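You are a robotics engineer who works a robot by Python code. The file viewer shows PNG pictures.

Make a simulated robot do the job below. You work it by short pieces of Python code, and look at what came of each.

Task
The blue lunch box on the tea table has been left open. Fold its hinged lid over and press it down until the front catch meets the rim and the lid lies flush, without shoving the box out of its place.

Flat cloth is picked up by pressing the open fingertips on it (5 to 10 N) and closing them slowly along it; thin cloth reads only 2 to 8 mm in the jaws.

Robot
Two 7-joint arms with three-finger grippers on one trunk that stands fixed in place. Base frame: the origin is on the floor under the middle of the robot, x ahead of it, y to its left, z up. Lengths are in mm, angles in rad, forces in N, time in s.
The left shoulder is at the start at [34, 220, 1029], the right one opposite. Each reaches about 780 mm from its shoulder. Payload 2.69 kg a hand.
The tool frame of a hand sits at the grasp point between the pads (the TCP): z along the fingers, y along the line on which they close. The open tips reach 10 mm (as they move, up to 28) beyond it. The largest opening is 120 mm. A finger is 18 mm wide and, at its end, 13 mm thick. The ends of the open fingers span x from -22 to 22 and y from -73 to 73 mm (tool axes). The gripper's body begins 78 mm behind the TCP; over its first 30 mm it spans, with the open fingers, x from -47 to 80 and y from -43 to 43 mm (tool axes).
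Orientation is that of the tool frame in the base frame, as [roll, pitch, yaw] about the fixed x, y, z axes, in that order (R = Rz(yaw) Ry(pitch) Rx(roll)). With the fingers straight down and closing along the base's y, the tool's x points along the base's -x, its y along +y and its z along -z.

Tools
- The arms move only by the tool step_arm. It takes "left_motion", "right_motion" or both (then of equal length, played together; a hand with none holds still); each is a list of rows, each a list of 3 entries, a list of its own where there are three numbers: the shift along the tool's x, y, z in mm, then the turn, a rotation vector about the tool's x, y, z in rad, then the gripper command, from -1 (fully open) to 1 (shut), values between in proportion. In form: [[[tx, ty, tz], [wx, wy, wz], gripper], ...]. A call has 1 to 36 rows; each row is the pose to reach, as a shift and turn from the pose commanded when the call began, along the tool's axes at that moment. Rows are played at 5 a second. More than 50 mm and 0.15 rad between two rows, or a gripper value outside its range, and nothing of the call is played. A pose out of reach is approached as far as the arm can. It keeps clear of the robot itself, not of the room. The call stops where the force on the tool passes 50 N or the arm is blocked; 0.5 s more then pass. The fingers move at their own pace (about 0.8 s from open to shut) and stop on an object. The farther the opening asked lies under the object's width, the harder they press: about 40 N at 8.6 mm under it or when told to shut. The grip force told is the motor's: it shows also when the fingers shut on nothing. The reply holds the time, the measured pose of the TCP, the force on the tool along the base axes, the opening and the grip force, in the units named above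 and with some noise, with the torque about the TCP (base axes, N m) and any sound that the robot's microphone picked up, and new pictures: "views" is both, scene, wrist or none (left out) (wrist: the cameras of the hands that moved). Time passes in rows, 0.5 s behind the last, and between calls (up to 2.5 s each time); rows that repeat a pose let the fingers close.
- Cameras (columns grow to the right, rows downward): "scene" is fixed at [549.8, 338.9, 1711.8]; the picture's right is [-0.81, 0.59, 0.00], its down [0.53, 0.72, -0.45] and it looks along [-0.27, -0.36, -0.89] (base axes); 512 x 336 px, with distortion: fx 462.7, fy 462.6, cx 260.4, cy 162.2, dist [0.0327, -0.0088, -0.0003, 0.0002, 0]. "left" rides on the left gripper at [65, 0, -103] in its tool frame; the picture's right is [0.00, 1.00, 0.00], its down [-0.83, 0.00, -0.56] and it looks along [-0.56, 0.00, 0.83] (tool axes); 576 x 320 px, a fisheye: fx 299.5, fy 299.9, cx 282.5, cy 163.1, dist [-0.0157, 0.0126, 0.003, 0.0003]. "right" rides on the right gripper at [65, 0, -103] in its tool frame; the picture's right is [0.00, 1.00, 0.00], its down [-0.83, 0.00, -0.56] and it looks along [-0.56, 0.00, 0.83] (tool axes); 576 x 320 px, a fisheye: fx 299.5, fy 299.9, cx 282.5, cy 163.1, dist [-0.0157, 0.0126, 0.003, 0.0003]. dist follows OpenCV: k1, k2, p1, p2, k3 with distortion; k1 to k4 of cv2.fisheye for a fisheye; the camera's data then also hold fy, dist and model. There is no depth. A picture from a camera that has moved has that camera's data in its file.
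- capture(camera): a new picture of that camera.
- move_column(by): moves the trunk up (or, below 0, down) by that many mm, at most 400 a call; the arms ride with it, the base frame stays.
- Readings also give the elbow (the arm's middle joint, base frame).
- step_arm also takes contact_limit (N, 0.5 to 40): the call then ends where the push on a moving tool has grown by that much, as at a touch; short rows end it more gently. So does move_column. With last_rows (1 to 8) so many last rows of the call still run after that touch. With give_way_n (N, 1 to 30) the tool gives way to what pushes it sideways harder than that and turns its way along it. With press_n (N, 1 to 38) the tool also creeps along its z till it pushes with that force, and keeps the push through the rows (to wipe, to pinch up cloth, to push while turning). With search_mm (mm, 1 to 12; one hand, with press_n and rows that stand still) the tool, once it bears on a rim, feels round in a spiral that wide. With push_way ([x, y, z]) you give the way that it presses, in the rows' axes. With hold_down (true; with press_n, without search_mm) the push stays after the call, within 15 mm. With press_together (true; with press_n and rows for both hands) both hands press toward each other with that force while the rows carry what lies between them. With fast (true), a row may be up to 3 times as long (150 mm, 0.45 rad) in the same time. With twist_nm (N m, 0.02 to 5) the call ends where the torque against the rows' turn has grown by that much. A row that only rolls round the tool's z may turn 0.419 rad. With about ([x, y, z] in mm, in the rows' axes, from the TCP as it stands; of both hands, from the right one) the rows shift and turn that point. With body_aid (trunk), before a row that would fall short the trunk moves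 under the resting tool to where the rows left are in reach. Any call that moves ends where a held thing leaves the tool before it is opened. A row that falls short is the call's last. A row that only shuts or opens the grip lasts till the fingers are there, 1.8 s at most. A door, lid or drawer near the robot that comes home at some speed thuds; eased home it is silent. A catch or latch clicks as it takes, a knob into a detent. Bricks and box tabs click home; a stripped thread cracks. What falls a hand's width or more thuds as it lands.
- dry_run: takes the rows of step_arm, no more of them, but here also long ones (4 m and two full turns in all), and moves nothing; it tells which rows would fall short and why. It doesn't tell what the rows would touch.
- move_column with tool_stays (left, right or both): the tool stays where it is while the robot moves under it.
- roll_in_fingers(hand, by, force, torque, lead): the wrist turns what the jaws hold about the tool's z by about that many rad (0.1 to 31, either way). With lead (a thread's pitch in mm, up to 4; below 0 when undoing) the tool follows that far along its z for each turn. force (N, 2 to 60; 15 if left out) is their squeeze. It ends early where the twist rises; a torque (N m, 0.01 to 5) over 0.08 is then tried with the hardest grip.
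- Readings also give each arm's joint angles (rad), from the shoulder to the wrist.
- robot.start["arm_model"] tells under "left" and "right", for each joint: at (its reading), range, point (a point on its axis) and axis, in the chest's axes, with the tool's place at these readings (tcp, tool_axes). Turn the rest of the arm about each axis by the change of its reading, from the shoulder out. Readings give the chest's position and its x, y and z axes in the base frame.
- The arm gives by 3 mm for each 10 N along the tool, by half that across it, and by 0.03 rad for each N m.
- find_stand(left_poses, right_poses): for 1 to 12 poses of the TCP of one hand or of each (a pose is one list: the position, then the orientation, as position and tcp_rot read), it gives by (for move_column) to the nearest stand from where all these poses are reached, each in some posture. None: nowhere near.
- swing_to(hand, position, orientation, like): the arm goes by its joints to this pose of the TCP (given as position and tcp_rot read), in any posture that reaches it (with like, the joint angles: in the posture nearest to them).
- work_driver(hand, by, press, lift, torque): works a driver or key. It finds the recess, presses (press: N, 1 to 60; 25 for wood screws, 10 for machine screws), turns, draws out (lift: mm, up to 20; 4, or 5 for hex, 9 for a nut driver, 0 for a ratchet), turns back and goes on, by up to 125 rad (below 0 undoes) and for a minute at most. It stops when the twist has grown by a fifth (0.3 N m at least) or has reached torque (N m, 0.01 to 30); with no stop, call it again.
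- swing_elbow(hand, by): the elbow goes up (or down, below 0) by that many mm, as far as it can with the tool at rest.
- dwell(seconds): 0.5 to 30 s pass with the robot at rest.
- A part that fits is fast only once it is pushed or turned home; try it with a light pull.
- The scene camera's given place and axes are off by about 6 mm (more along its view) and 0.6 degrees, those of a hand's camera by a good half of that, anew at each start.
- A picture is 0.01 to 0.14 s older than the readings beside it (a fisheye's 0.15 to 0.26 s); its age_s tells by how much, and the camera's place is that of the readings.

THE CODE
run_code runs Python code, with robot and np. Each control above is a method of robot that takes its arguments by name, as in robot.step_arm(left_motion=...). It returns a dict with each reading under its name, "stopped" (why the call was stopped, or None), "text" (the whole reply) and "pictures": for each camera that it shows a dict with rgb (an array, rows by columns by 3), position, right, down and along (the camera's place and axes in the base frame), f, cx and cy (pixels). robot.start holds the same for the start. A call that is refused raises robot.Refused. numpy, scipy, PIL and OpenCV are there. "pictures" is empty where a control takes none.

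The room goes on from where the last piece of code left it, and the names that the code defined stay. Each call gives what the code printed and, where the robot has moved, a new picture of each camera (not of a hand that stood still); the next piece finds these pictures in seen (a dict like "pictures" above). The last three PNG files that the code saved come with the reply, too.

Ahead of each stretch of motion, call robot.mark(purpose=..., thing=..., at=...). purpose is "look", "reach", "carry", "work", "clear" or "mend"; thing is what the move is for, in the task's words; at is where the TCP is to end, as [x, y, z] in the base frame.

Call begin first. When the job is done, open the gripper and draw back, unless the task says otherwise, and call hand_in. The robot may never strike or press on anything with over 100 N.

Request:
begin()

```text
The code runs in /workdir/runs/start0.
time_s: 0.0
left_position: [378.6, 356.3, 1095.4]
left_tcp_rot: [-3.141, 0.0, 3.14]
left_force: [-0.1, 0.3, -0.5]
left_wrist_torque: [0.0, -0.03, -0.01]
left_grip_width: 120.1
left_grip_force: 0.1
left_joint angles: [2.96, -0.257, -0.972, 1.381, 0.557, -1.642, -0.831]
left_elbow: [185.1, 168.7, 1270.7]
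right_position: [276.1, -47.2, 1177.3]
right_tcp_rot: [3.141, 0.0, -3.139]
right_force: [0.1, 1.0, 0.3]
right_wrist_torque: [-0.02, -0.03, 0.03]
right_grip_width: 120.3
right_grip_force: 0.1
right_joint angles: [2.96, 0.262, 1.452, 1.34, -0.578, -1.934, 1.21]
right_elbow: [175.4, -268.0, 1278.6]
trunk travel left (down, up): [-394.0, 44.0]
chest position: [14.5, 0.8, 1035.2]
chest axes: [[0.9474, 0.0, -0.32], [0.0, 1.0, 0.0], [0.32, 0.0, 0.9474]]
at 0 s; pictures: scene, right, left
```

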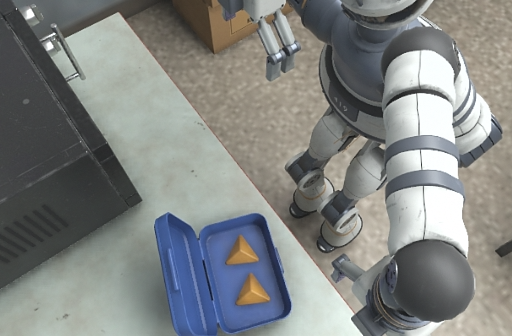

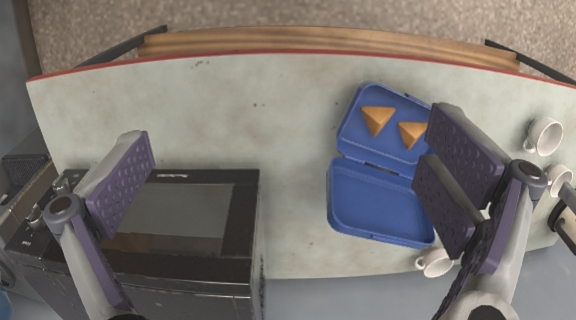

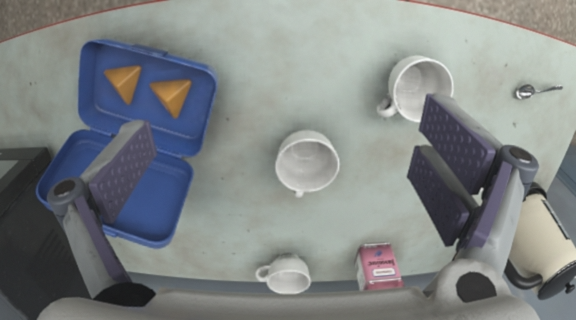

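```python
from PIL import Image
import cv2
S=robot.start
print(S.keys())
for k,p in S['pictures'].items():
    print(k,{a:b for a,b in p.items() if a!='rgb'})
print(S['arm_model'])
P0=S['pictures']
def crop(p,box,name,s=5):
    im=Image.fromarray(p['rgb']).crop(box)
    im=im.resize((im.width*s,im.height*s),Image.BICUBIC); im.save(name)
crop(P0['scene'],(130,190,320,336),'a.png',6)
crop(P0['left'],(20,25,240,265),'b.png',5)
crop(P0['right'],(310,65,470,265),'c.png',6)
```

```text
dict_keys(['stopped', 'text', 'time_s', 'left_position', 'left_tcp_rot', 'left_force', 'left_wrist_torque', 'left_grip_width', 'left_grip_force', 'left_joint angles', 'left_elbow', 'right_position', 'right_tcp_rot', 'right_force', 'right_wrist_torque', 'right_grip_width', 'right_grip_force', 'right_joint angles', 'right_elbow', 'trunk travel left (down, up)', 'chest position', 'chest axes', 'pictures', 'arm_model'])
scene {'position': array([ 549.8,  338.9, 1711.8]), 'right': array([-0.807 ,  0.5906,  0.    ]), 'down': array([ 0.5269,  0.72  , -0.4517]), 'along': array([-0.2667, -0.3645, -0.8922]), 'f': 462.7, 'cx': 260.4, 'cy': 162.2, 'fy': 462.6, 'dist': array([ 0.0327, -0.0088, -0.0003,  0.0002,  0.    ]), 'model': 'radial', 'age_s': 0.024}
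right {'position': array([ 213.3,  -46. , 1279.4]), 'right': array([-0.002,  1.   , -0.   ]), 'down': array([0.8309, 0.0016, 0.5564]), 'along': array([ 0.5564,  0.0011, -0.8309]), 'f': 299.5, 'cx': 282.5, 'cy': 163.1, 'fy': 299.9, 'dist': array([-0.0157,  0.0126,  0.003 ,  0.0003]), 'model': 'fisheye', 'age_s': 0.247}
left {'position': array([ 310.9,  356.2, 1198.1]), 'right': array([ 0.0035,  1.    , -0.0014]), 'down': array([ 0.831 , -0.0021,  0.5562]), 'along': array([ 0.5562, -0.0031, -0.831 ]), 'f': 299.5, 'cx': 282.5, 'cy': 163.1, 'fy': 299.9, 'dist': array([-0.0157,  0.0126,  0.003 ,  0.0003]), 'model': 'fisheye', 'age_s': 0.205}
{'left': {'at': [2.95921, -0.25587, -0.97285, 1.38003, 0.55624, -1.64148, -0.83165], 'range': [[-1.15192, 2.96706], [-0.40143, 2.56563], [-2.56563, 2.56563], [0.03491, 2.51327], [-2.86234, 2.86234], [-2.00713, 2.00713], [-3.00197, 3.00197]], 'point': [[20.0, 154.2, 0.0], [20.0, 220.2, 0.0], [35.3, 198.1, 83.1], [87.8, 169.2, 280.0], [142.4, 221.2, 330.1], [254.6, 356.0, 381.7], [272.2, 356.0, 329.6]], 'axis': [[0.0, -1.0, 0.0], [-0.9834, 0.0, 0.1813], [-0.1754, 0.2531, -0.9514], [-0.787, 0.5446, 0.29], [-0.614, -0.7371, -0.2822], [0.7001, -0.6737, 0.2366], [-0.3202, -0.0001, 0.9474]], 'slides': [False, False, False, False, False, False, False], 'tcp': [325.2, 356.0, 172.9], 'tool_axes': [[-0.9474, 0.0001, -0.3202], [0.0, 1.0, 0.0001], [0.3202, 0.0001, -0.9474]]}, 'right': {'at': [2.96008, 0.26267, 1.45142, 1.33971, -0.57701, -1.93435, 1.20934], 'range': [[-1.15192, 2.96706], [-0.40143, 2.56563], [-2.56563, 2.56563], [0.03491, 2.51327], [-2.86234, 2.86234], [-2.00713, 2.00713], [-3.00197, 3.00197]], 'point': [[20.0, -154.2, 0.0], [20.0, -220.2, 0.0], [35.2, -242.9, 83.0], [75.4, -268.7, 283.2], [96.3, -206.9, 346.0], [132.8, -47.2, 427.0],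 [150.4, -47.1, 374.9]], 'axis': [[0.0, -1.0, 0.0], [0.9836, 0.0, -0.1806], [0.1744, -0.2596, 0.9498], [-0.971, 0.1151, 0.2097], [0.1994, 0.8739, 0.4434], [0.8859, -0.3541, 0.2996], [0.3205, 0.0005, -0.9472]], 'slides': [False, False, False, False, False, False, False], 'tcp': [203.4, -47.0, 218.2], 'tool_axes': [[-0.9472, 0.0006, -0.3205], [0.0004, 1.0, 0.0007], [0.3205, 0.0005, -0.9472]]}}
at 0 s; pictures: a.png, b.png, c.png
```

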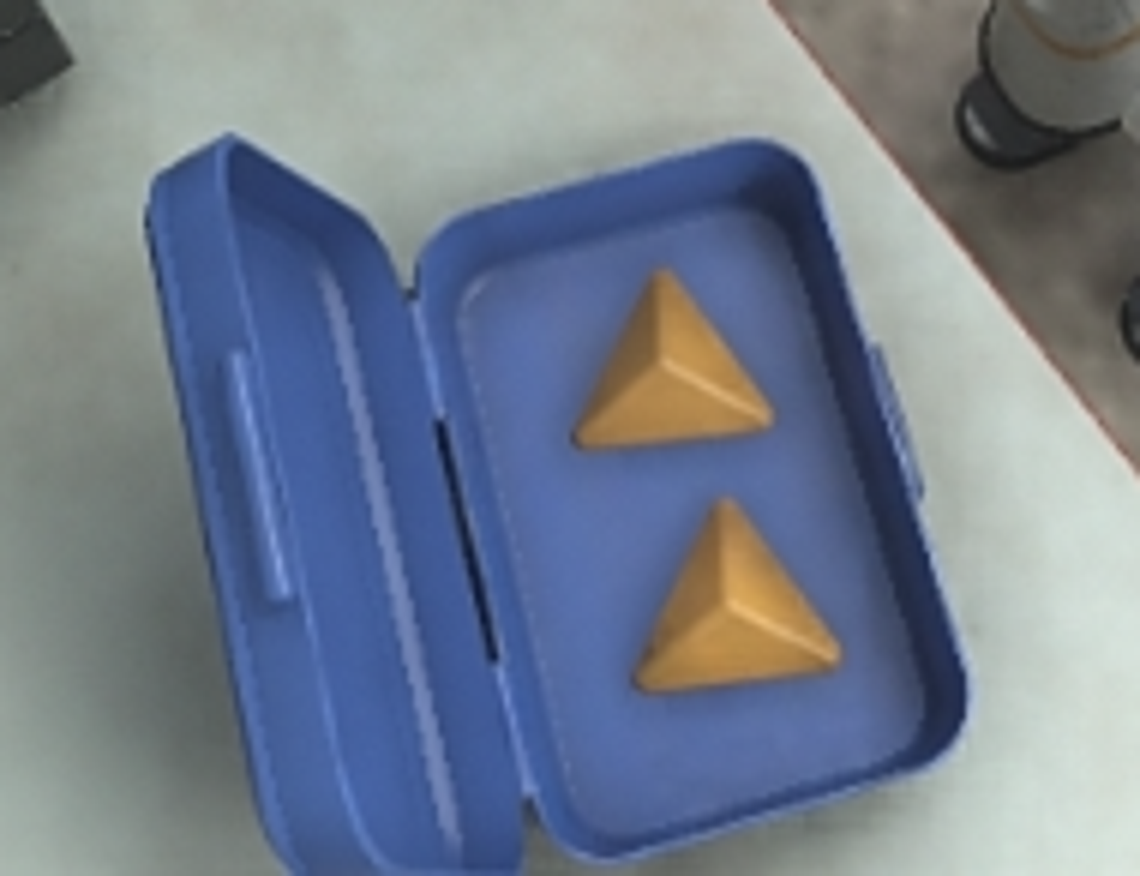

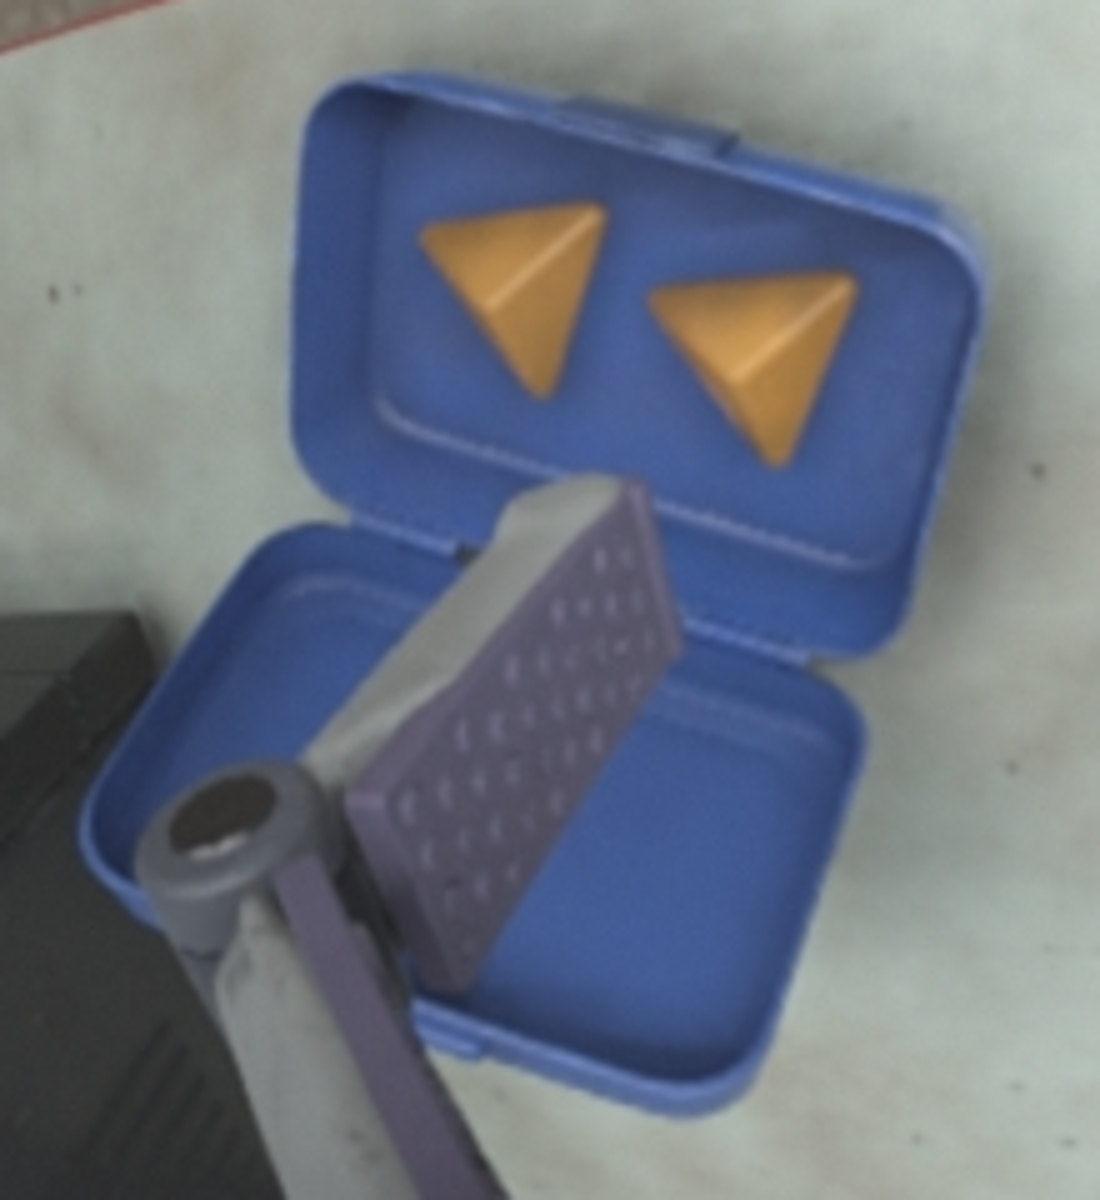

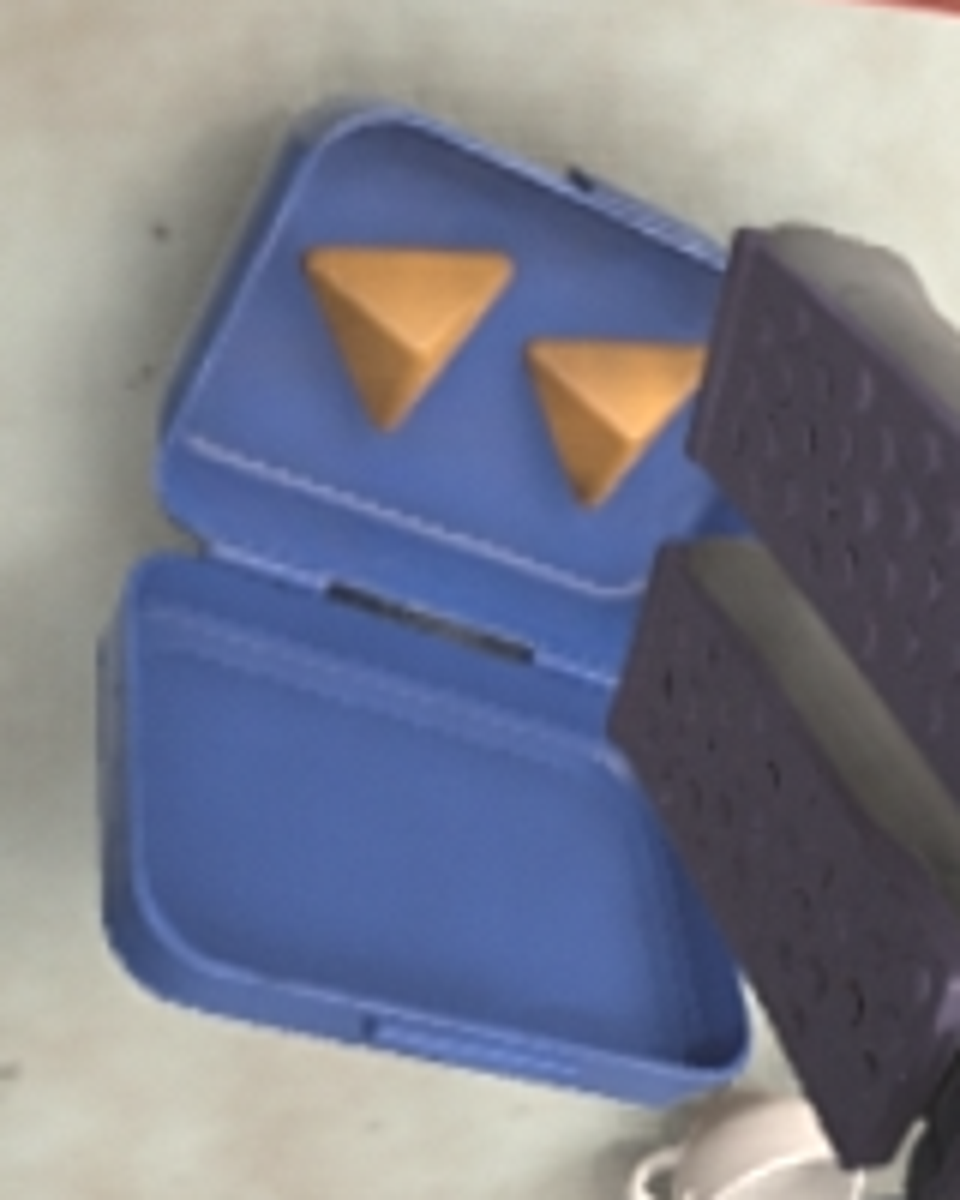

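```python
from scipy.spatial.transform import Rotation as Rot
from scipy.optimize import least_squares
def Kof(p): return np.array([[p['f'],0,p['cx']],[0,p['fy'],p['cy']],[0,0,1.]])
def Rof(p): return np.array([p['right'],p['down'],p['along']]).T
def ray(p,uv):
    pt=np.array([[uv]],float)
    if p['model']=='fisheye': n=cv2.fisheye.undistortPoints(pt,Kof(p),np.array(p['dist'],float))[0,0]
    else: n=cv2.undistortPoints(pt,Kof(p),np.array(p['dist'],float))[0,0]
    d=Rof(p)@np.array([n[0],n[1],1]); return np.array(p['position'],float),d/np.linalg.norm(d)
def proj(p,X):
    X=np.atleast_2d(X).astype(float)
    c=np.linalg.solve(Rof(p),(X-p['position']).T).T
    if p['model']=='fisheye':
        r=np.hypot(c[:,0],c[:,1]); th=np.arctan2(r,c[:,2]); k=p['dist']
        td=th*(1+k[0]*th**2+k[1]*th**4+k[2]*th**6+k[3]*th**8)
        return np.c_[p['f']*td*c[:,0]/r+p['cx'],p['fy']*td*c[:,1]/r+p['cy']]
    return cv2.projectPoints(c.reshape(-1,1,3),np.zeros(3),np.zeros(3),Kof(p),np.array(p['dist'],float))[0][:,0]
def tri(obs):
    A=np.zeros((3,3));b=np.zeros(3);rs=[ray(p,uv) for p,uv in obs]
    for o,d in rs:
        M=np.eye(3)-np.outer(d,d);A+=M;b+=M@o
    X=np.linalg.solve(A,b)
    return X.round(1),[round(float(np.linalg.norm(np.cross(X-o,d))),1) for o,d in rs]
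def onz(p,uv,z):
    o,d=ray(p,uv); return (o+d*(z-o[2])/d[2]).round(1)
sa=lambda u,v:(P0['scene'],(130+(u+.5)/6-.5,190+(v+.5)/6-.5))
la=lambda u,v:(P0['left'],(20+(u+.5)/5-.5,25+(v+.5)/5-.5))
ra=lambda u,v:(P0['right'],(310+(u+.5)/6-.5,65+(v+.5)/6-.5))
F={'apex1':[sa(664,362),la(490,308),ra(418,357)],
'apex2':[sa(729,603),la(736,378),ra(627,440)],
't1a':[sa(662,268),la(418,238),ra(303,256)],
't1b':[sa(775,420),la(607,205),ra(515,260)],
't1c':[sa(573,443),la(545,402),ra(385,432)],
't2a':[sa(727,497),la(648,296),ra(526,346)],
't2c':[sa(635,688),la(781,470),ra(591,508)],
'gapR':[sa(440,421),la(456,548),ra(328,592)],
'gapL':[sa(494,661),ra(533,657)],
'hingeR':[sa(413,298),la(350,519),ra(203,548)],
'hingeL':[sa(528,797),la(808,660)],
'lidcatchR':[sa(232,352),ra(370,1027)],
'lidcatchL':[sa(284,598),la(485,1052),ra(580,1075)],
'catchR':[sa(876,345),la(566,100),ra(578,175)],
'catchL':[sa(924,495),la(738,138)],
}
for k,o in F.items(): print(k,*tri(o))
```

```text
apex1 [429.2 117.1 832.3] [6.7, 5.8, 3.9]
apex2 [456.3 191.3 830.8] [6.8, 5.3, 3.4]
t1a [408.9  84.7 812.8] [6.1, 4.3, 3.2]
t1b [407.6 150.3 811.6] [8.0, 5.8, 3.8]
t1c [465.9 117.4 813.2] [7.3, 5.0, 3.9]
t2a [435.6 159.8 811.8] [6.2, 4.6, 3.1]
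t2c [492.7 192.9 813.2] [7.9, 4.9, 4.1]
gapR [498.4  95.2 849.2] [6.7, 6.1, 4.6]
gapL [524.6 165.2 856. ] [5.0, 5.0]
hingeR [485.1  56.3 848. ] [6.3, 4.8, 3.8]
hingeL [542.2 199.  833. ] [3.3, 3.3]
lidcatchR [541.3  84.2 988.2] [3.9, 3.9]
lidcatchL [564.  149.  984.6] [6.1, 4.7, 4.4]
catchR [371.  155.  835.5] [7.9, 5.8, 3.5]
catchL [387.4 193.9 808. ] [4.1, 4.1]
at 0 s; pictures: none, as the robot has not moved
```

```python
def adj(p,x):
    q=dict(p);R=Rot.from_rotvec(x[3:6]).as_matrix()
    q['position']=np.array(p['position'])+x[:3]
    for k in('right','down','along'): q[k]=R@np.array(p[k])
    return q
names=['scene','left','right']
def nm(p): return [n for n in names if P0[n] is p][0]
use=[k for k in F if k not in('catchL','hingeL')]
def res(x):
    C={n:adj(P0[n],x[6*i:6*i+6]) for i,n in enumerate(names)}
    r=[]
    for j,k in enumerate(use):
        X=x[18+3*j:21+3*j]
        for p,uv in F[k]: r+=list((proj(C[nm(p)],X)[0]-uv)/0.5)
    for i,(a,b) in enumerate([(4.5,.007),(2.5,.005),(2.5,.005)]):
        r+=list(x[6*i:6*i+3]/a)+list(x[6*i+3:6*i+6]/b)
    return np.array(r)
x0=np.r_[np.zeros(18),np.concatenate([tri(F[k])[0] for k in use])]
s=least_squares(res,x0,loss='soft_l1',x_scale='jac')
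print(s.x[:18].reshape(3,6).round(4),np.abs(s.fun).max())
C={n:adj(P0[n],s.x[6*i:6*i+6]) for i,n in enumerate(names)}
XA=s.x[:18].reshape(3,6)
for k,o in F.items(): print(k,*tri([(C[nm(p)],uv) for p,uv in o]))
crop(P0['scene'],(0,0,512,336),'a.png',3)
crop(P0['left'],(0,0,576,320),'b.png',3)
crop(P0['right'],(0,0,576,320),'c.png',3)
```

```text
[[-1.6761e+00  4.0285e+00  4.1650e-01  5.5000e-03  1.6000e-03  1.0000e-03]
 [ 1.3931e+00 -6.8400e-01  1.7162e+00 -2.0000e-03 -6.0000e-04  2.4000e-03]
 [-7.6570e-01 -2.6810e-01 -1.9607e+00 -1.0000e-03  1.9000e-03 -2.8000e-03]] 2.235076299127968
apex1 [428.5 119.  831.6] [0.3, 0.8, 1.1]
apex2 [455.8 193.2 829.4] [0.3, 0.2, 0.5]
t1a [408.1  86.6 812.4] [1.0, 0.9, 0.6]
t1b [407.  152.1 810.4] [0.8, 0.6, 0.4]
t1c [465.2 119.3 812.4] [0.3, 0.5, 0.5]
t2a [435.  161.7 810.6] [0.9, 0.6, 0.5]
t2c [492.2 194.9 811.7] [0.8, 0.5, 1.2]
gapR [497.6  97.2 848.7] [0.8, 1.6, 1.0]
gapL [524.4 169.2 847.7] [0.7, 0.7]
hingeR [484.1  58.4 847.8] [0.7, 0.5, 0.5]
hingeL [538.1 206.5 846.4] [0.4, 0.4]
lidcatchR [540.9  86.8 982. ] [0.1, 0.1]
lidcatchL [563.3 151.2 983.9] [0.1, 0.1, 0.1]
catchR [370.3 156.8 834.4] [1.0, 0.8, 0.3]
catchL [386.8 203.6 830.1] [1.1, 1.1]
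at 0 s; pictures: a.png, b.png, c.png
```

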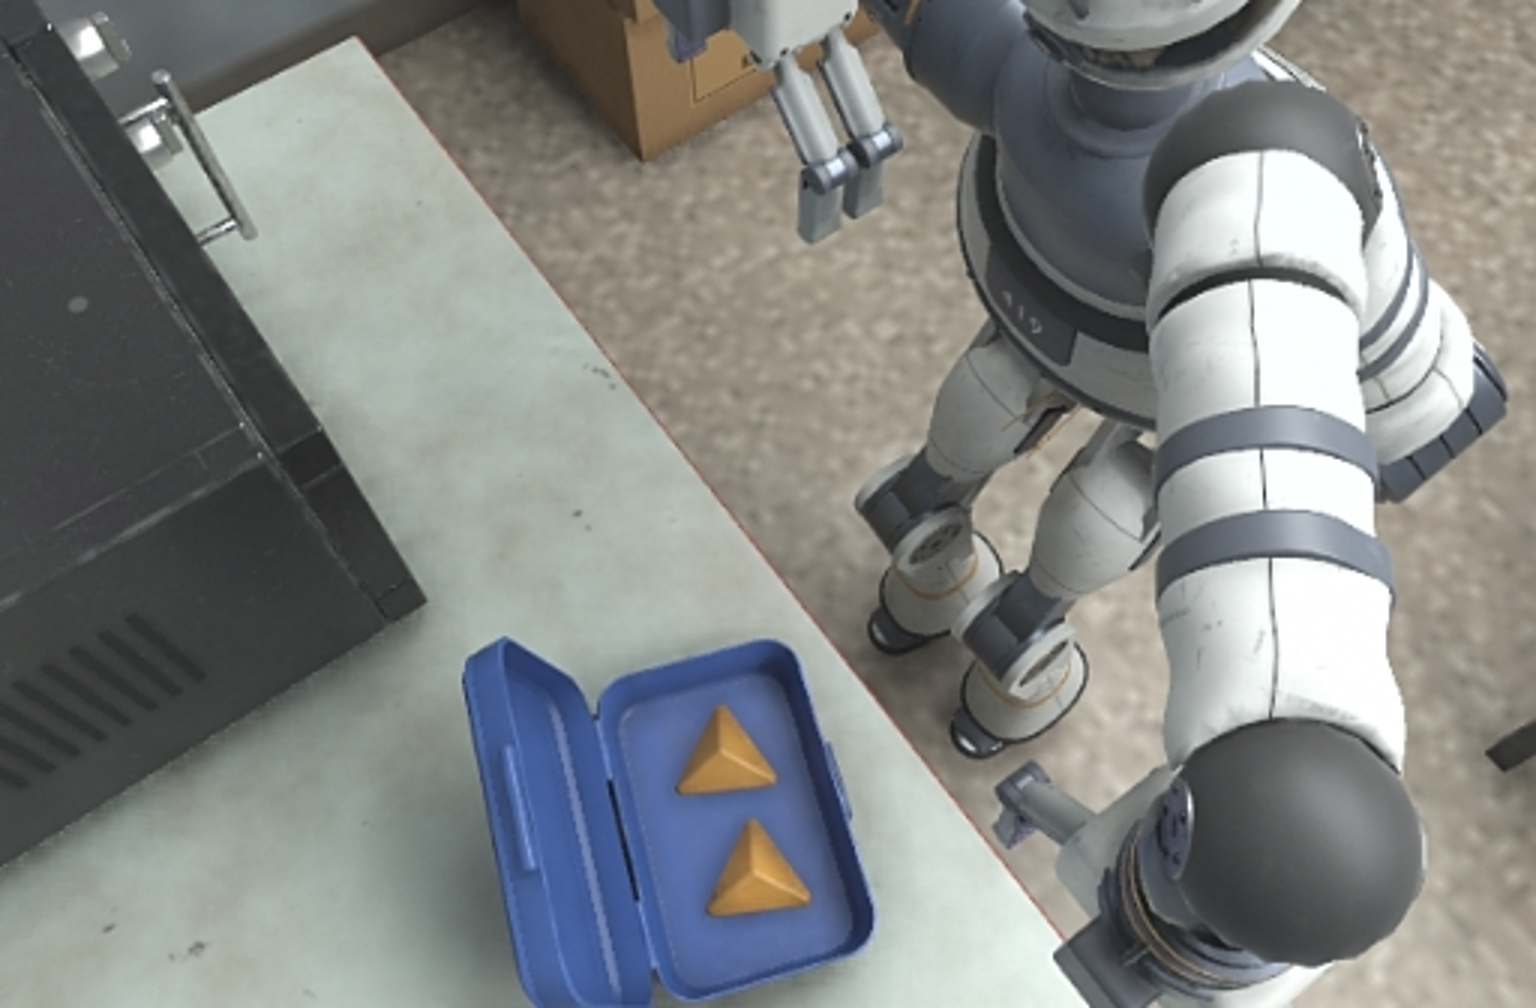

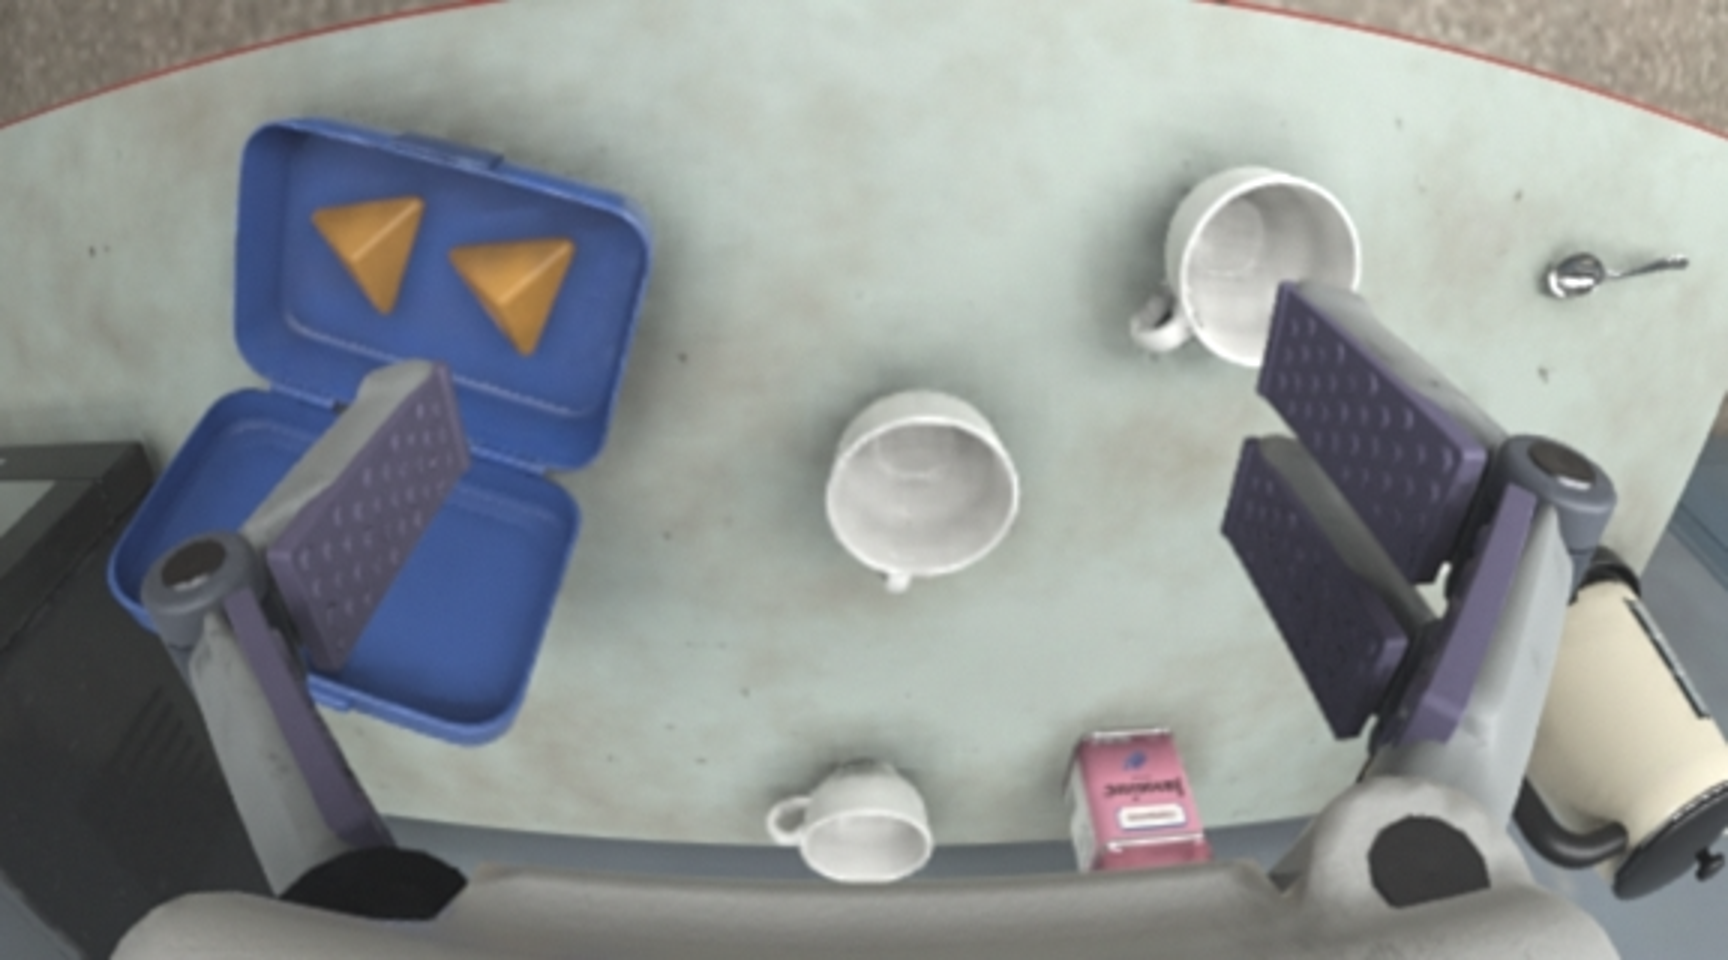

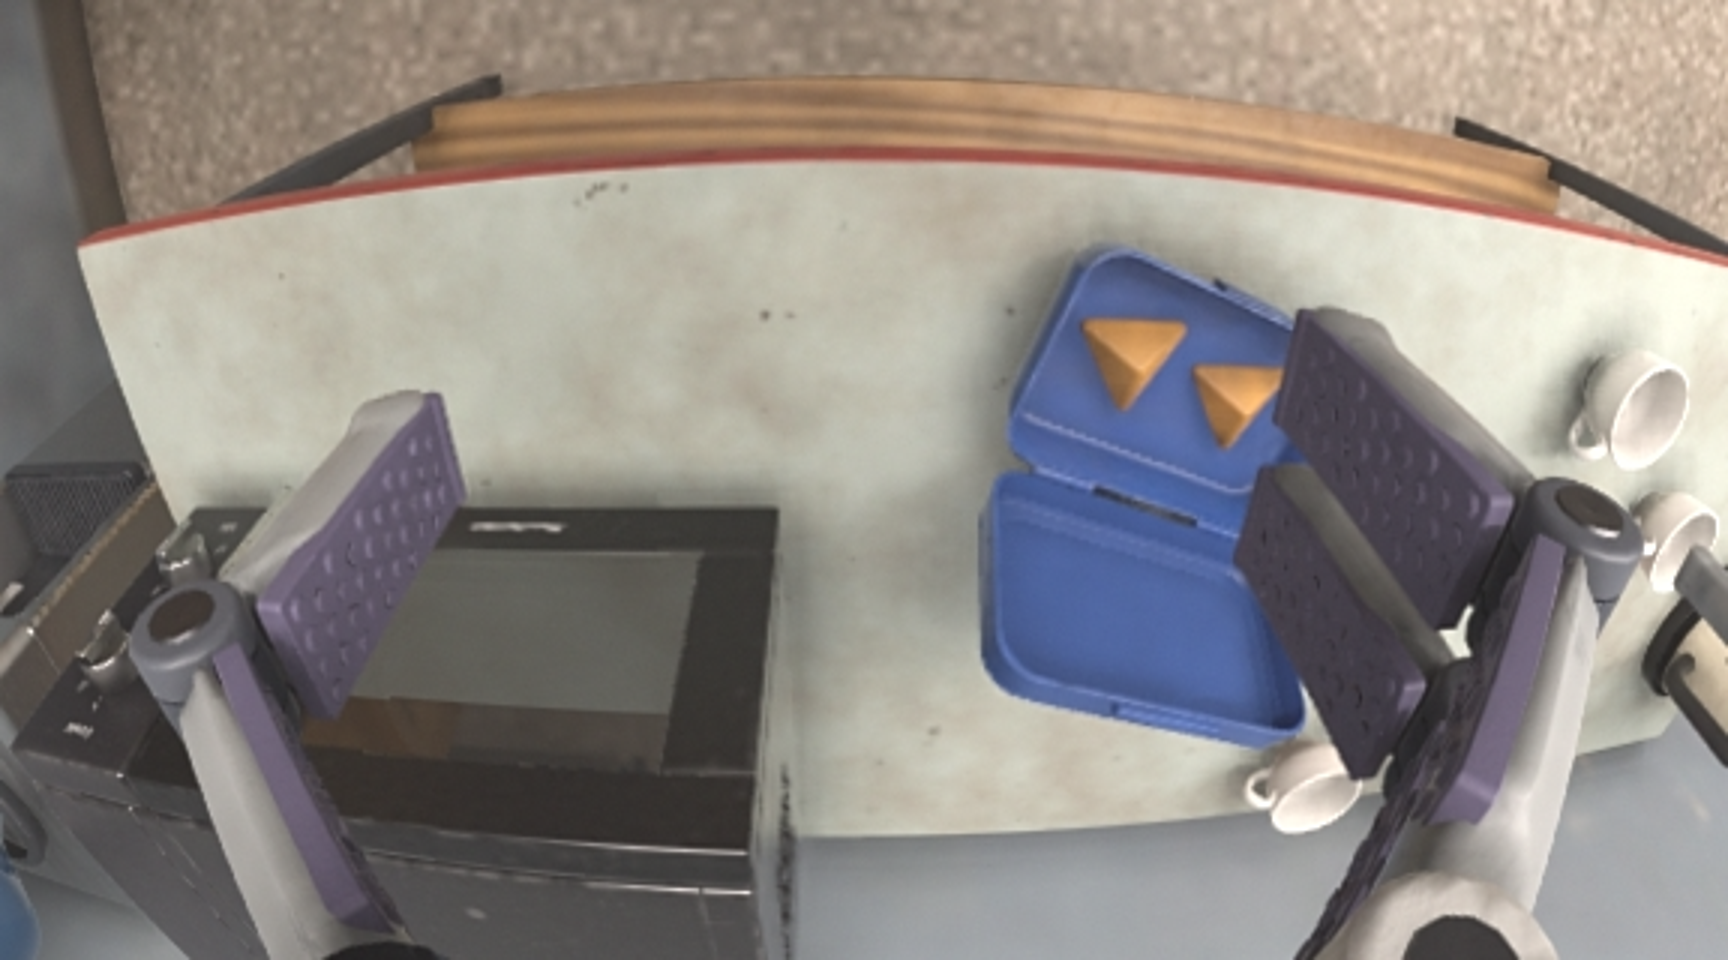

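```python
from PIL import ImageDraw
H=np.array([511.1,132.8,847.5]); yaw=np.arctan2(-.345,.939)
bv=np.array([np.cos(yaw),np.sin(yaw),0]); hv=np.array([-np.sin(yaw),np.cos(yaw),0]); zv=np.array([0,0,1.])
def lidax(th): # u: hinge->free edge, n: outward normal
    return -np.cos(th)*bv+np.sin(th)*zv, np.sin(th)*bv+np.cos(th)*zv
def rr(u0,u1,w,r):
    pts=[]
    for cu,cv_,a0 in[(u1-r,w-r,0),(u0+r,w-r,90),(u0+r,-w+r,180),(u1-r,-w+r,270)]:
        for a in np.radians(np.linspace(a0,a0+90,7)): pts.append((cu+r*np.cos(a),cv_+r*np.sin(a)))
    pts.append(pts[0]);pts=np.array(pts)
    return np.concatenate([np.linspace(pts[i],pts[i+1],6) for i in range(len(pts)-1)])
def loop(th,n,u0=2,u1=139,w=101,r=22):
    U,N=lidax(th);q=rr(u0,u1,w,r);return H+q[:,:1]*U+q[:,1:]*hv+n*N
def over(p,box,name,s,curves):
    im=Image.fromarray(p['rgb']).crop(box);im=im.resize((im.width*s,im.height*s),Image.BICUBIC);d=ImageDraw.Draw(im)
    for X,c in curves:
        uv=(proj(p,X)-box[:2]+.5)*s-.5; d.line([tuple(a) for a in uv],fill=c,width=1)
    im.save(name)
th=np.radians(106)
cur=[(loop(0,0),'red'),(loop(th,0),'yellow'),(loop(th,24),'lime'),(loop(0,-42),'white')]
over(C['scene'],(130,190,320,336),'a.png',6,cur)
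over(C['left'],(20,25,240,265),'b.png',5,cur)
over(C['right'],(310,65,470,265),'c.png',6,cur)
f3=lambda n,u,v:(C[n],((u+.5)/3-.5,(v+.5)/3-.5))
print('spot',tri([f3('scene',577,513),f3('left',92,251),f3('right',765,315)]))
print('oven corner',tri([f3('scene',426,601),f3('left',140,442),f3('right',778,508)]))
print('oven top',tri([f3('scene',25,50),f3('right',750,890)]))
print('cup',tri([f3('left',922,495),f3('right',1683,548)]))
print('cup2',tri([f3('left',866,845),f3('right',1315,797)]))
print('wall',onz(*f3('left',700,843),806),onz(*f3('right',900,836),806))
```

```text
spot (array([408.4, -94.2, 803.5]), [0.3, 0.3, 0.5])
oven corner (array([530.7, -90.5, 820.1]), [0.5, 0.3, 0.3])
oven top (array([ 516.1, -139.1, 1188.6]), [98.3, 98.3])
cup (array([ 414.4,  371. , 1038. ]), [6.2, 6.2])
cup2 (array([820.4, 365.3, 859.3]), [3.1, 3.1])
wall [908.8 237.1 806. ] [ 9.058e+02 -3.000e-01  8.060e+02]
at 0 s; pictures: a.png, b.png, c.png
```

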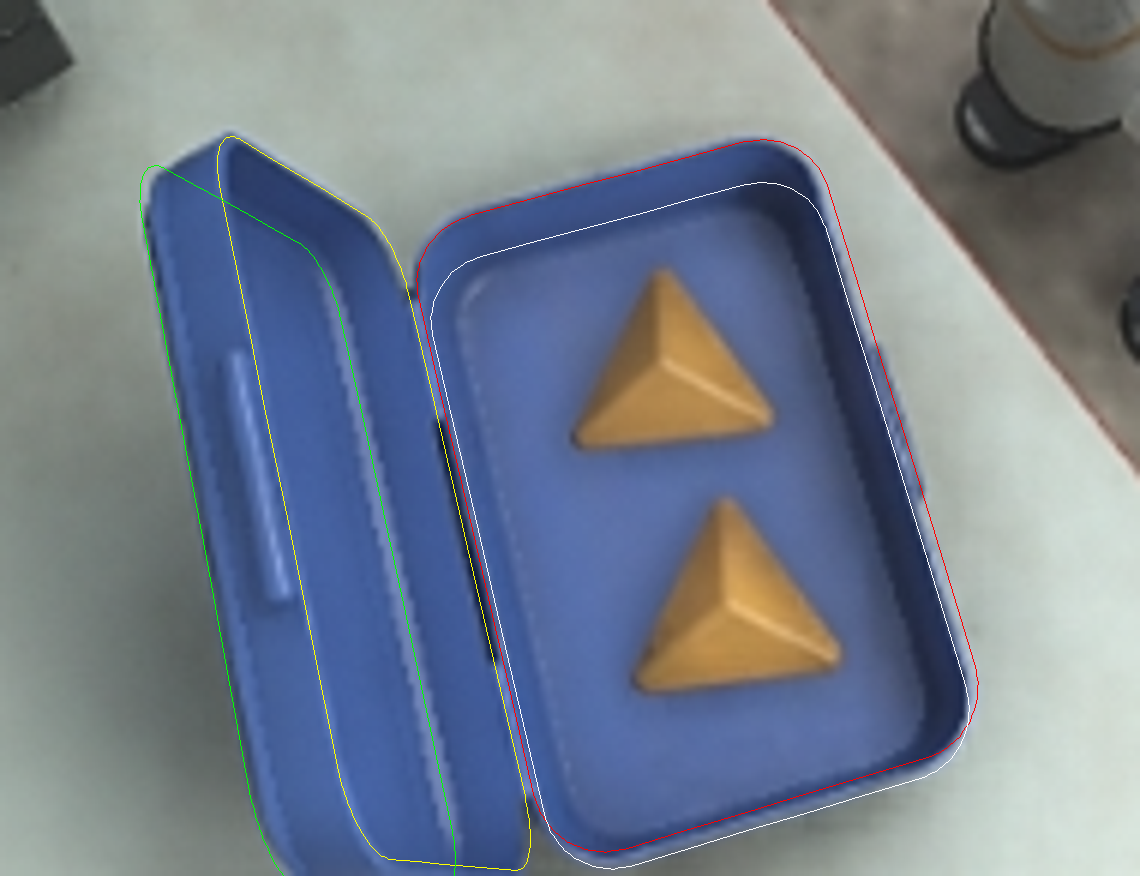

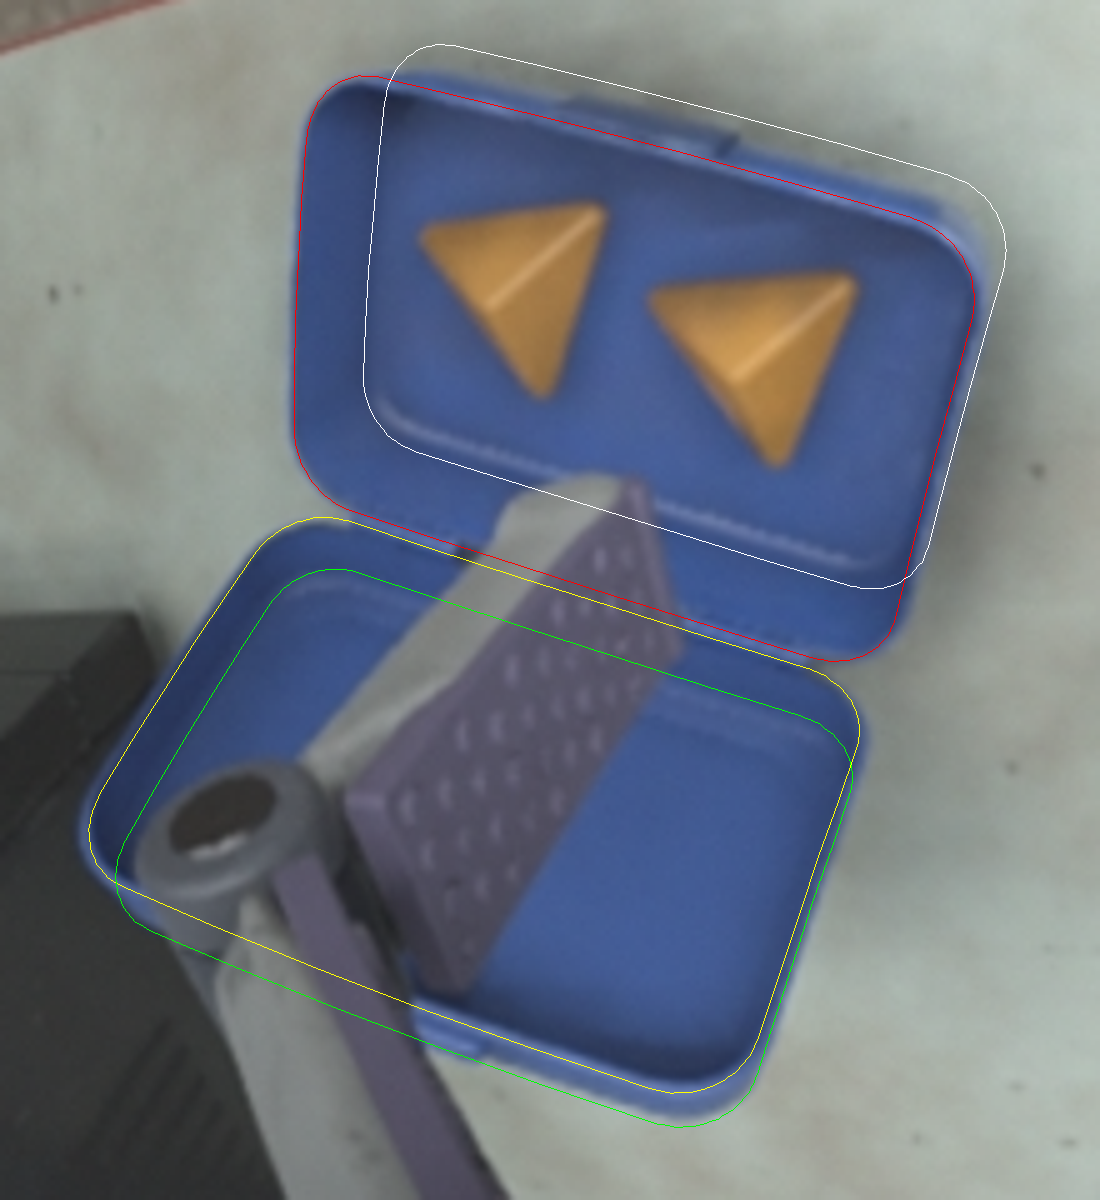

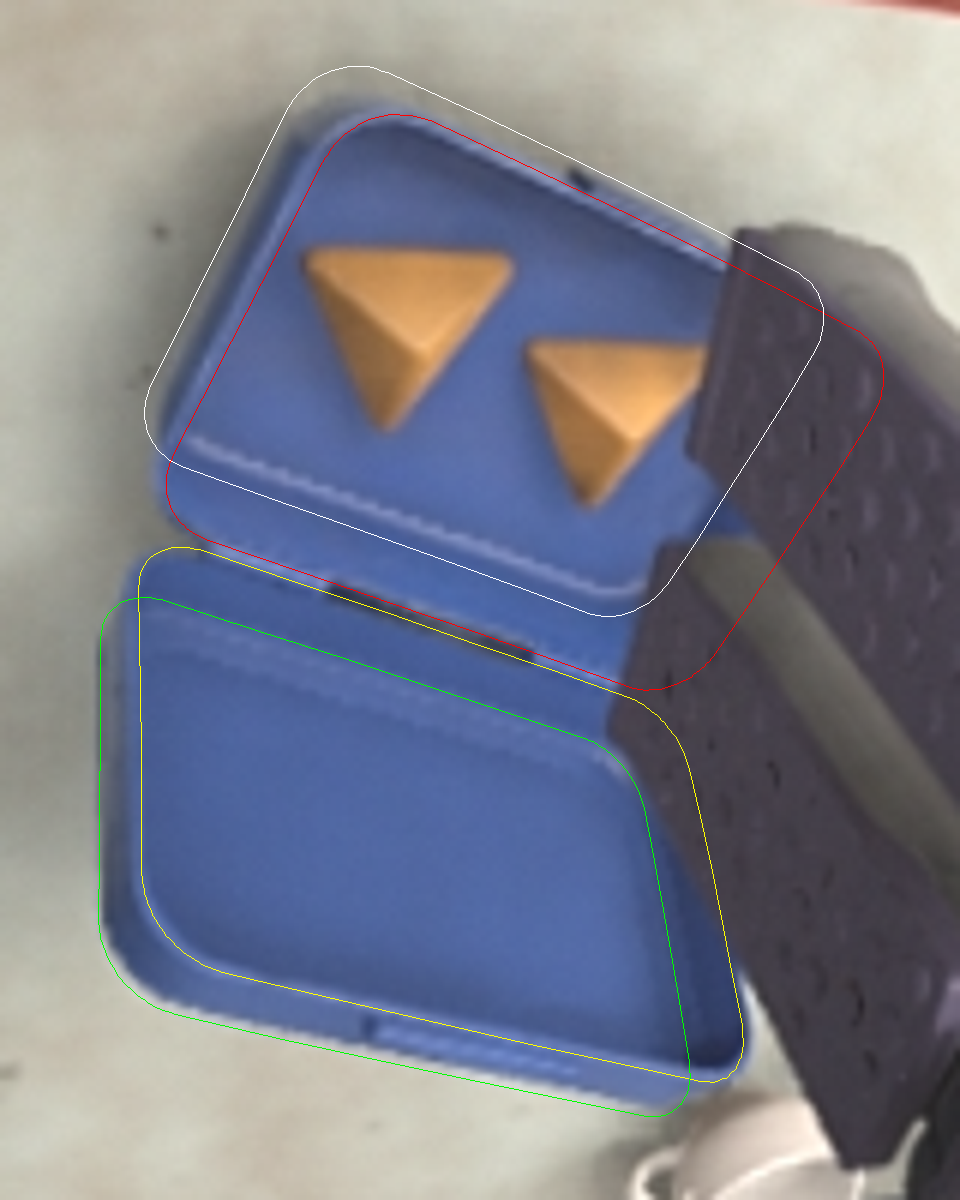

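```python
def Rtool(tilt):
    z=np.sin(tilt)*bv-np.cos(tilt)*zv; y=hv; return np.c_[np.cross(y,z),y,z]
def pose(r,h='left'): return np.array(r[h+'_position'],float),Rot.from_euler('xyz',r[h+'_tcp_rot']).as_matrix()
def rows(p0,R0,L):
    return [[(R0.T@(p-p0)).tolist(),Rot.from_matrix(R0.T@R).as_rotvec().tolist(),float(g)] for p,R,g in L]
LT=27.; TH=24.; UE=133.
def contact(thd,tiltd,utip,gap=0):
    th=np.radians(thd);t=np.radians(tiltd);R=Rtool(t);U,N=lidax(th)
    if thd>90-tiltd: c=H+UE*U+TH*N+(UE-utip)*R[:,2]-gap*R[:,0]   # finger's side on the lid's edge
    else: c=H+utip*U+(TH+gap)*N
    return c-22*R[:,0]-LT*R[:,2],R
def bz(p): return np.array([(p-H)@bv,(p-H)@hv,p[2]]).round(1)
p0,R0=pose(S)
for t in(5,10,15,20):
    p,R=contact(106,t,111,12)
    print(t,p.round(),bz(p),robot.dry_run(left_motion=rows(p0,R0,[(p+[0,0,70],R,1),(p,R,1)]))['text'])
```

```text
5 [599. 101. 977.] [ 93.2   0.  976.7] left hand would fall short: row 1, 2 (row 1: the arm is stretched; short by 72.0 mm and 0.07 rad; no clear posture reaches the last pose from here; it does with the tool turned by [0.227, -0.471, 0.035] rad about the base axes; with body_aid the robot looks for a place from which the rows are in reach)
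10 [598. 101. 980.] [ 92.3  -0.  979.6] left hand would fall short: row 1, 2 (row 1: the arm is stretched; short by 45.0 mm and 0.052 rad; another posture of the arm reaches the last pose; with body_aid the robot looks for a place from which the rows are in reach)
15 [597. 101. 982.] [ 91.3  -0.  982.4] left hand would fall short: row 1 (row 1: the arm is stretched; short by 13.0 mm and 0.017 rad; another posture of the arm reaches the last pose; with body_aid the robot looks for a place from which the rows are in reach)
20 [596. 102. 985.] [ 90.   -0.  985.1] every row is in reach
at 0 s; pictures: scene
```

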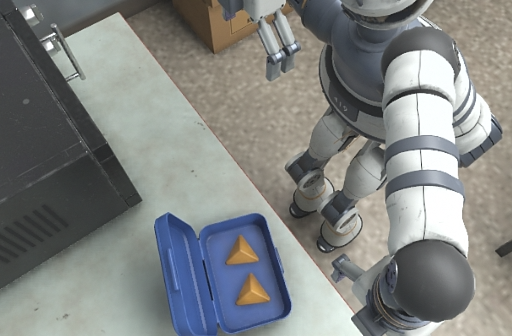

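```python
def W(b,h,z): return H+b*bv+h*hv+(z-H[2])*zv
pe,Re=contact(106,22,111,10)
B=[p0,W(-70,125,1098),W(104,8,1088),pe]
N_=14;L=[]
rv=Rot.from_matrix(R0.T@Re).as_rotvec()
for i in range(1,N_+1):
    x=i/N_; t=0.5*x+0.5*(3*x*x-2*x**3)
    p=(1-t)**3*B[0]+3*t*(1-t)**2*B[1]+3*t*t*(1-t)*B[2]+t**3*B[3]
    L.append((p,R0@Rot.from_rotvec(rv*min(1,t/0.75)).as_matrix(),min(1,-1+2*i/7)))
cloud=np.concatenate([loop(np.radians(106),n,u1=143 if n<8 else 138) for n in(0,6,12,18,24)])
def clr(p,R,g):
    q=(cloud-p)@R; out=[]
    for lo,hi in[([-22,-73,-78],[22,73,28]),([-47,-50,-200],[90,50,-78])]:
        out.append(np.linalg.norm(np.maximum(0,np.maximum(np.array(lo)-q,q-np.array(hi))),axis=1).min().round(1))
    return out
pp=p0
for p,R,g in L: print(bz(p),round(np.linalg.norm(p-pp)),clr(p,R,g)); pp=p
def arc(thd):
    tilt=np.interp(thd,[0,15,106],[0,0,22]); ut=np.interp(thd,[10,70],[120,111])
    return contact(thd,tilt,ut)
A=[(*arc(t),1) for t in np.linspace(106,0,20)]
for a in A: print(bz(a[0]))
print(robot.dry_run(left_motion=rows(p0,R0,L+A))['text'])
```

```text
[-184.3  158.6 1095.7] 18 [np.float64(197.6), np.float64(255.2)]
[-161.3  150.4 1095.7] 24 [np.float64(178.0), np.float64(242.6)]
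[-133.5  139.  1095.3] 30 [np.float64(155.2), np.float64(228.6)]
[-101.9  124.7 1093.9] 35 [np.float64(131.4), np.float64(214.6)]
[ -68.1  107.8 1091.2] 38 [np.float64(107.4), np.float64(202.9)]
[ -34.    89.4 1086.7] 39 [np.float64(87.6), np.float64(192.1)]
[  -1.5   70.4 1079.8] 38 [np.float64(73.3), np.float64(179.5)]
[  27.5   52.1 1070.5] 35 [np.float64(56.5), np.float64(162.8)]
[  51.4   35.8 1058.7] 31 [np.float64(39.7), np.float64(143.0)]
[  69.3   22.3 1044.7] 26 [np.float64(30.7), np.float64(122.2)]
[  81.    12.2 1029.2] 22 [np.float64(23.7), np.float64(103.4)]
[  87.     5.4 1013.2] 18 [np.float64(16.9), np.float64(86.4)]
[ 88.6   1.6 998.1] 16 [np.float64(12.7), np.float64(71.7)]
[ 87.5   0.  985.4] 13 [np.float64(6.9), np.float64(60.3)]
[ 78.3   0.  981.6]
[ 66.5   0.  986.4]
[ 54.3   0.  990. ]
[ 41.7  -0.  992.3]
[ 28.9  -0.  993.4]
[ 16.   -0.  993.2]
[  4.4  -0.  992.1]
[ -6.   -0.  990.6]
[-16.4  -0.  988.3]
[-26.7  -0.  984.9]
[-36.7  -0.  980.4]
[-46.4   0.  974.8]
[-55.5   0.  968.1]
[-64.1   0.  960.4]
[-72.   -0.  951.8]
[-79.    0.  942.2]
[-85.2  -0.  931.9]
[-90.9   0.  921.2]
[-95.1   0.  910.1]
[-98.    0.  898.5]
every row is in reach
at 0 s; pictures: scene
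```

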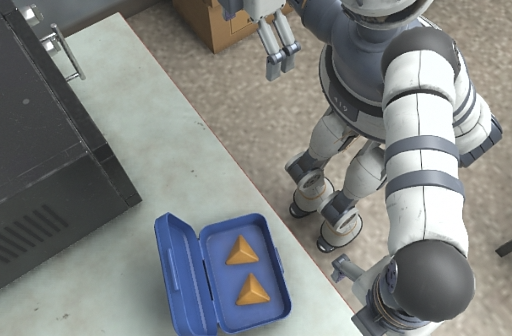

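```python
pe,Re=contact(106,22,111,14)
B=[p0,W(-70,125,1098),W(106,8,1090),pe];L=[]
for i in range(1,N_+1):
    x=i/N_; t=0.5*x+0.5*(3*x*x-2*x**3)
    p=(1-t)**3*B[0]+3*t*(1-t)**2*B[1]+3*t*t*(1-t)*B[2]+t**3*B[3]
    L.append((p,R0@Rot.from_rotvec(rv*min(1,t/0.75)).as_matrix(),min(1,-1+2*i/7)))
robot.mark(purpose='reach',thing='lid of the blue lunch box',at=pe.tolist())
r=robot.step_arm(left_motion=rows(p0,R0,L))
print(r['text'],pe,Rot.from_matrix(Re).as_euler('xyz'))
```

```text
time_s: 3.3
left_position: [595.8, 101.6, 986.8]
left_tcp_rot: [3.14, 0.384, 2.787]
left_force: [0.1, -0.3, 0.6]
left_wrist_torque: [0.0, -0.04, 0.03]
left_grip_width: 0.2
left_grip_force: 30.8
left_joint angles: [2.686, -0.333, -0.274, 0.995, 0.595, -1.068, -0.443]
left_elbow: [247.6, 132.9, 1204.3]
right_position: [276.3, -47.2, 1177.2]
right_tcp_rot: [3.141, 0.0, -3.139]
right_force: [-0.1, 0.1, -0.3]
right_wrist_torque: [0.0, 0.02, 0.01]
right_grip_width: 120.3
right_grip_force: 0.0
right_joint angles: [2.96, 0.264, 1.452, 1.34, -0.576, -1.934, 1.21]
right_elbow: [175.4, -268.0, 1278.6]
left joints allow a turn about the tool's z of: [3.142, -0.698]
trunk travel left (down, up): [-394.0, 44.0]
chest position: [14.7, 0.8, 1035.2]
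chest axes: [[0.9473, 0.0, -0.3203], [0.0, 1.0, 0.0], [0.3203, 0.0, 0.9473]] [596.73832396 101.33544008 986.85426566] [3.14159265 0.38397244 2.78949089]
at 3 s; pictures: scene, left
```

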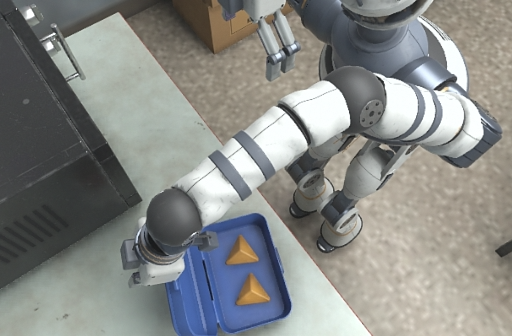

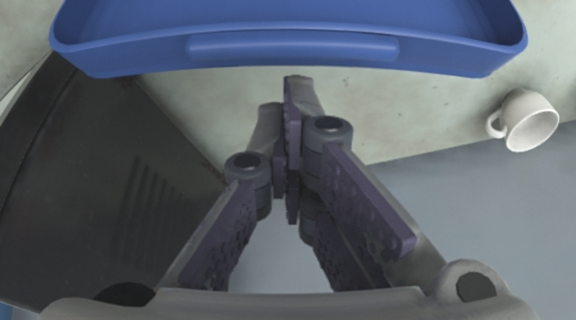

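```python
P1=dict(seen)
def fixl(p):  # carry the left camera's mount correction along
    M=Rof(p)@np.linalg.inv(Rof(P0['left'])); return adj(p,np.r_[M@XA[1,:3],M@XA[1,3:]])
c=fixl(P1['left']); p1,R1=pose(r)
print((P1['left']['position']-p1)@R1,(c['position']-p1)@R1)
th=np.radians(106)
over(c,(0,0,576,240),'a.png',3,[(loop(th,0),'yellow'),(loop(th,24,u1=136),'lime')])
for cc in(P1['left'],c):
  for uv,x in[((292,75),22),((270,103),9)]:
    o,d=ray(cc,uv);o=(o-p1)@R1;d=d@R1;print(o+d*(x-o[0])/d[0])
cl=lambda u,v:(c,(u,v))
for k,uv in[('lidcatchR',(186,45)),('lidcatchL',(401,45))]:
    X,e=tri([(C[nm(p)],u) for p,u in F[k]]+[cl(*uv)]);print(X,e,bz(X))
```

```text
[ 6.46500968e+01 -3.35269146e-02 -1.02807266e+02] [  63.25500961   -0.717824   -104.52197671]
[22.          4.19885398 37.82056491]
[ 9.         -6.55235101 33.4134424 ]
[22.          3.19884856 31.24871337]
[ 9.         -7.19408701 28.00288794]
[540.9  87.3 981. ] [0.7, 0.8, 1.3] [ 43.7 -32.4 981. ]
[562.7 151.5 983.8] [0.8, 0.4, 0.6, 1.7] [ 42.   35.3 983.8]
at 3 s; pictures: a.png
```

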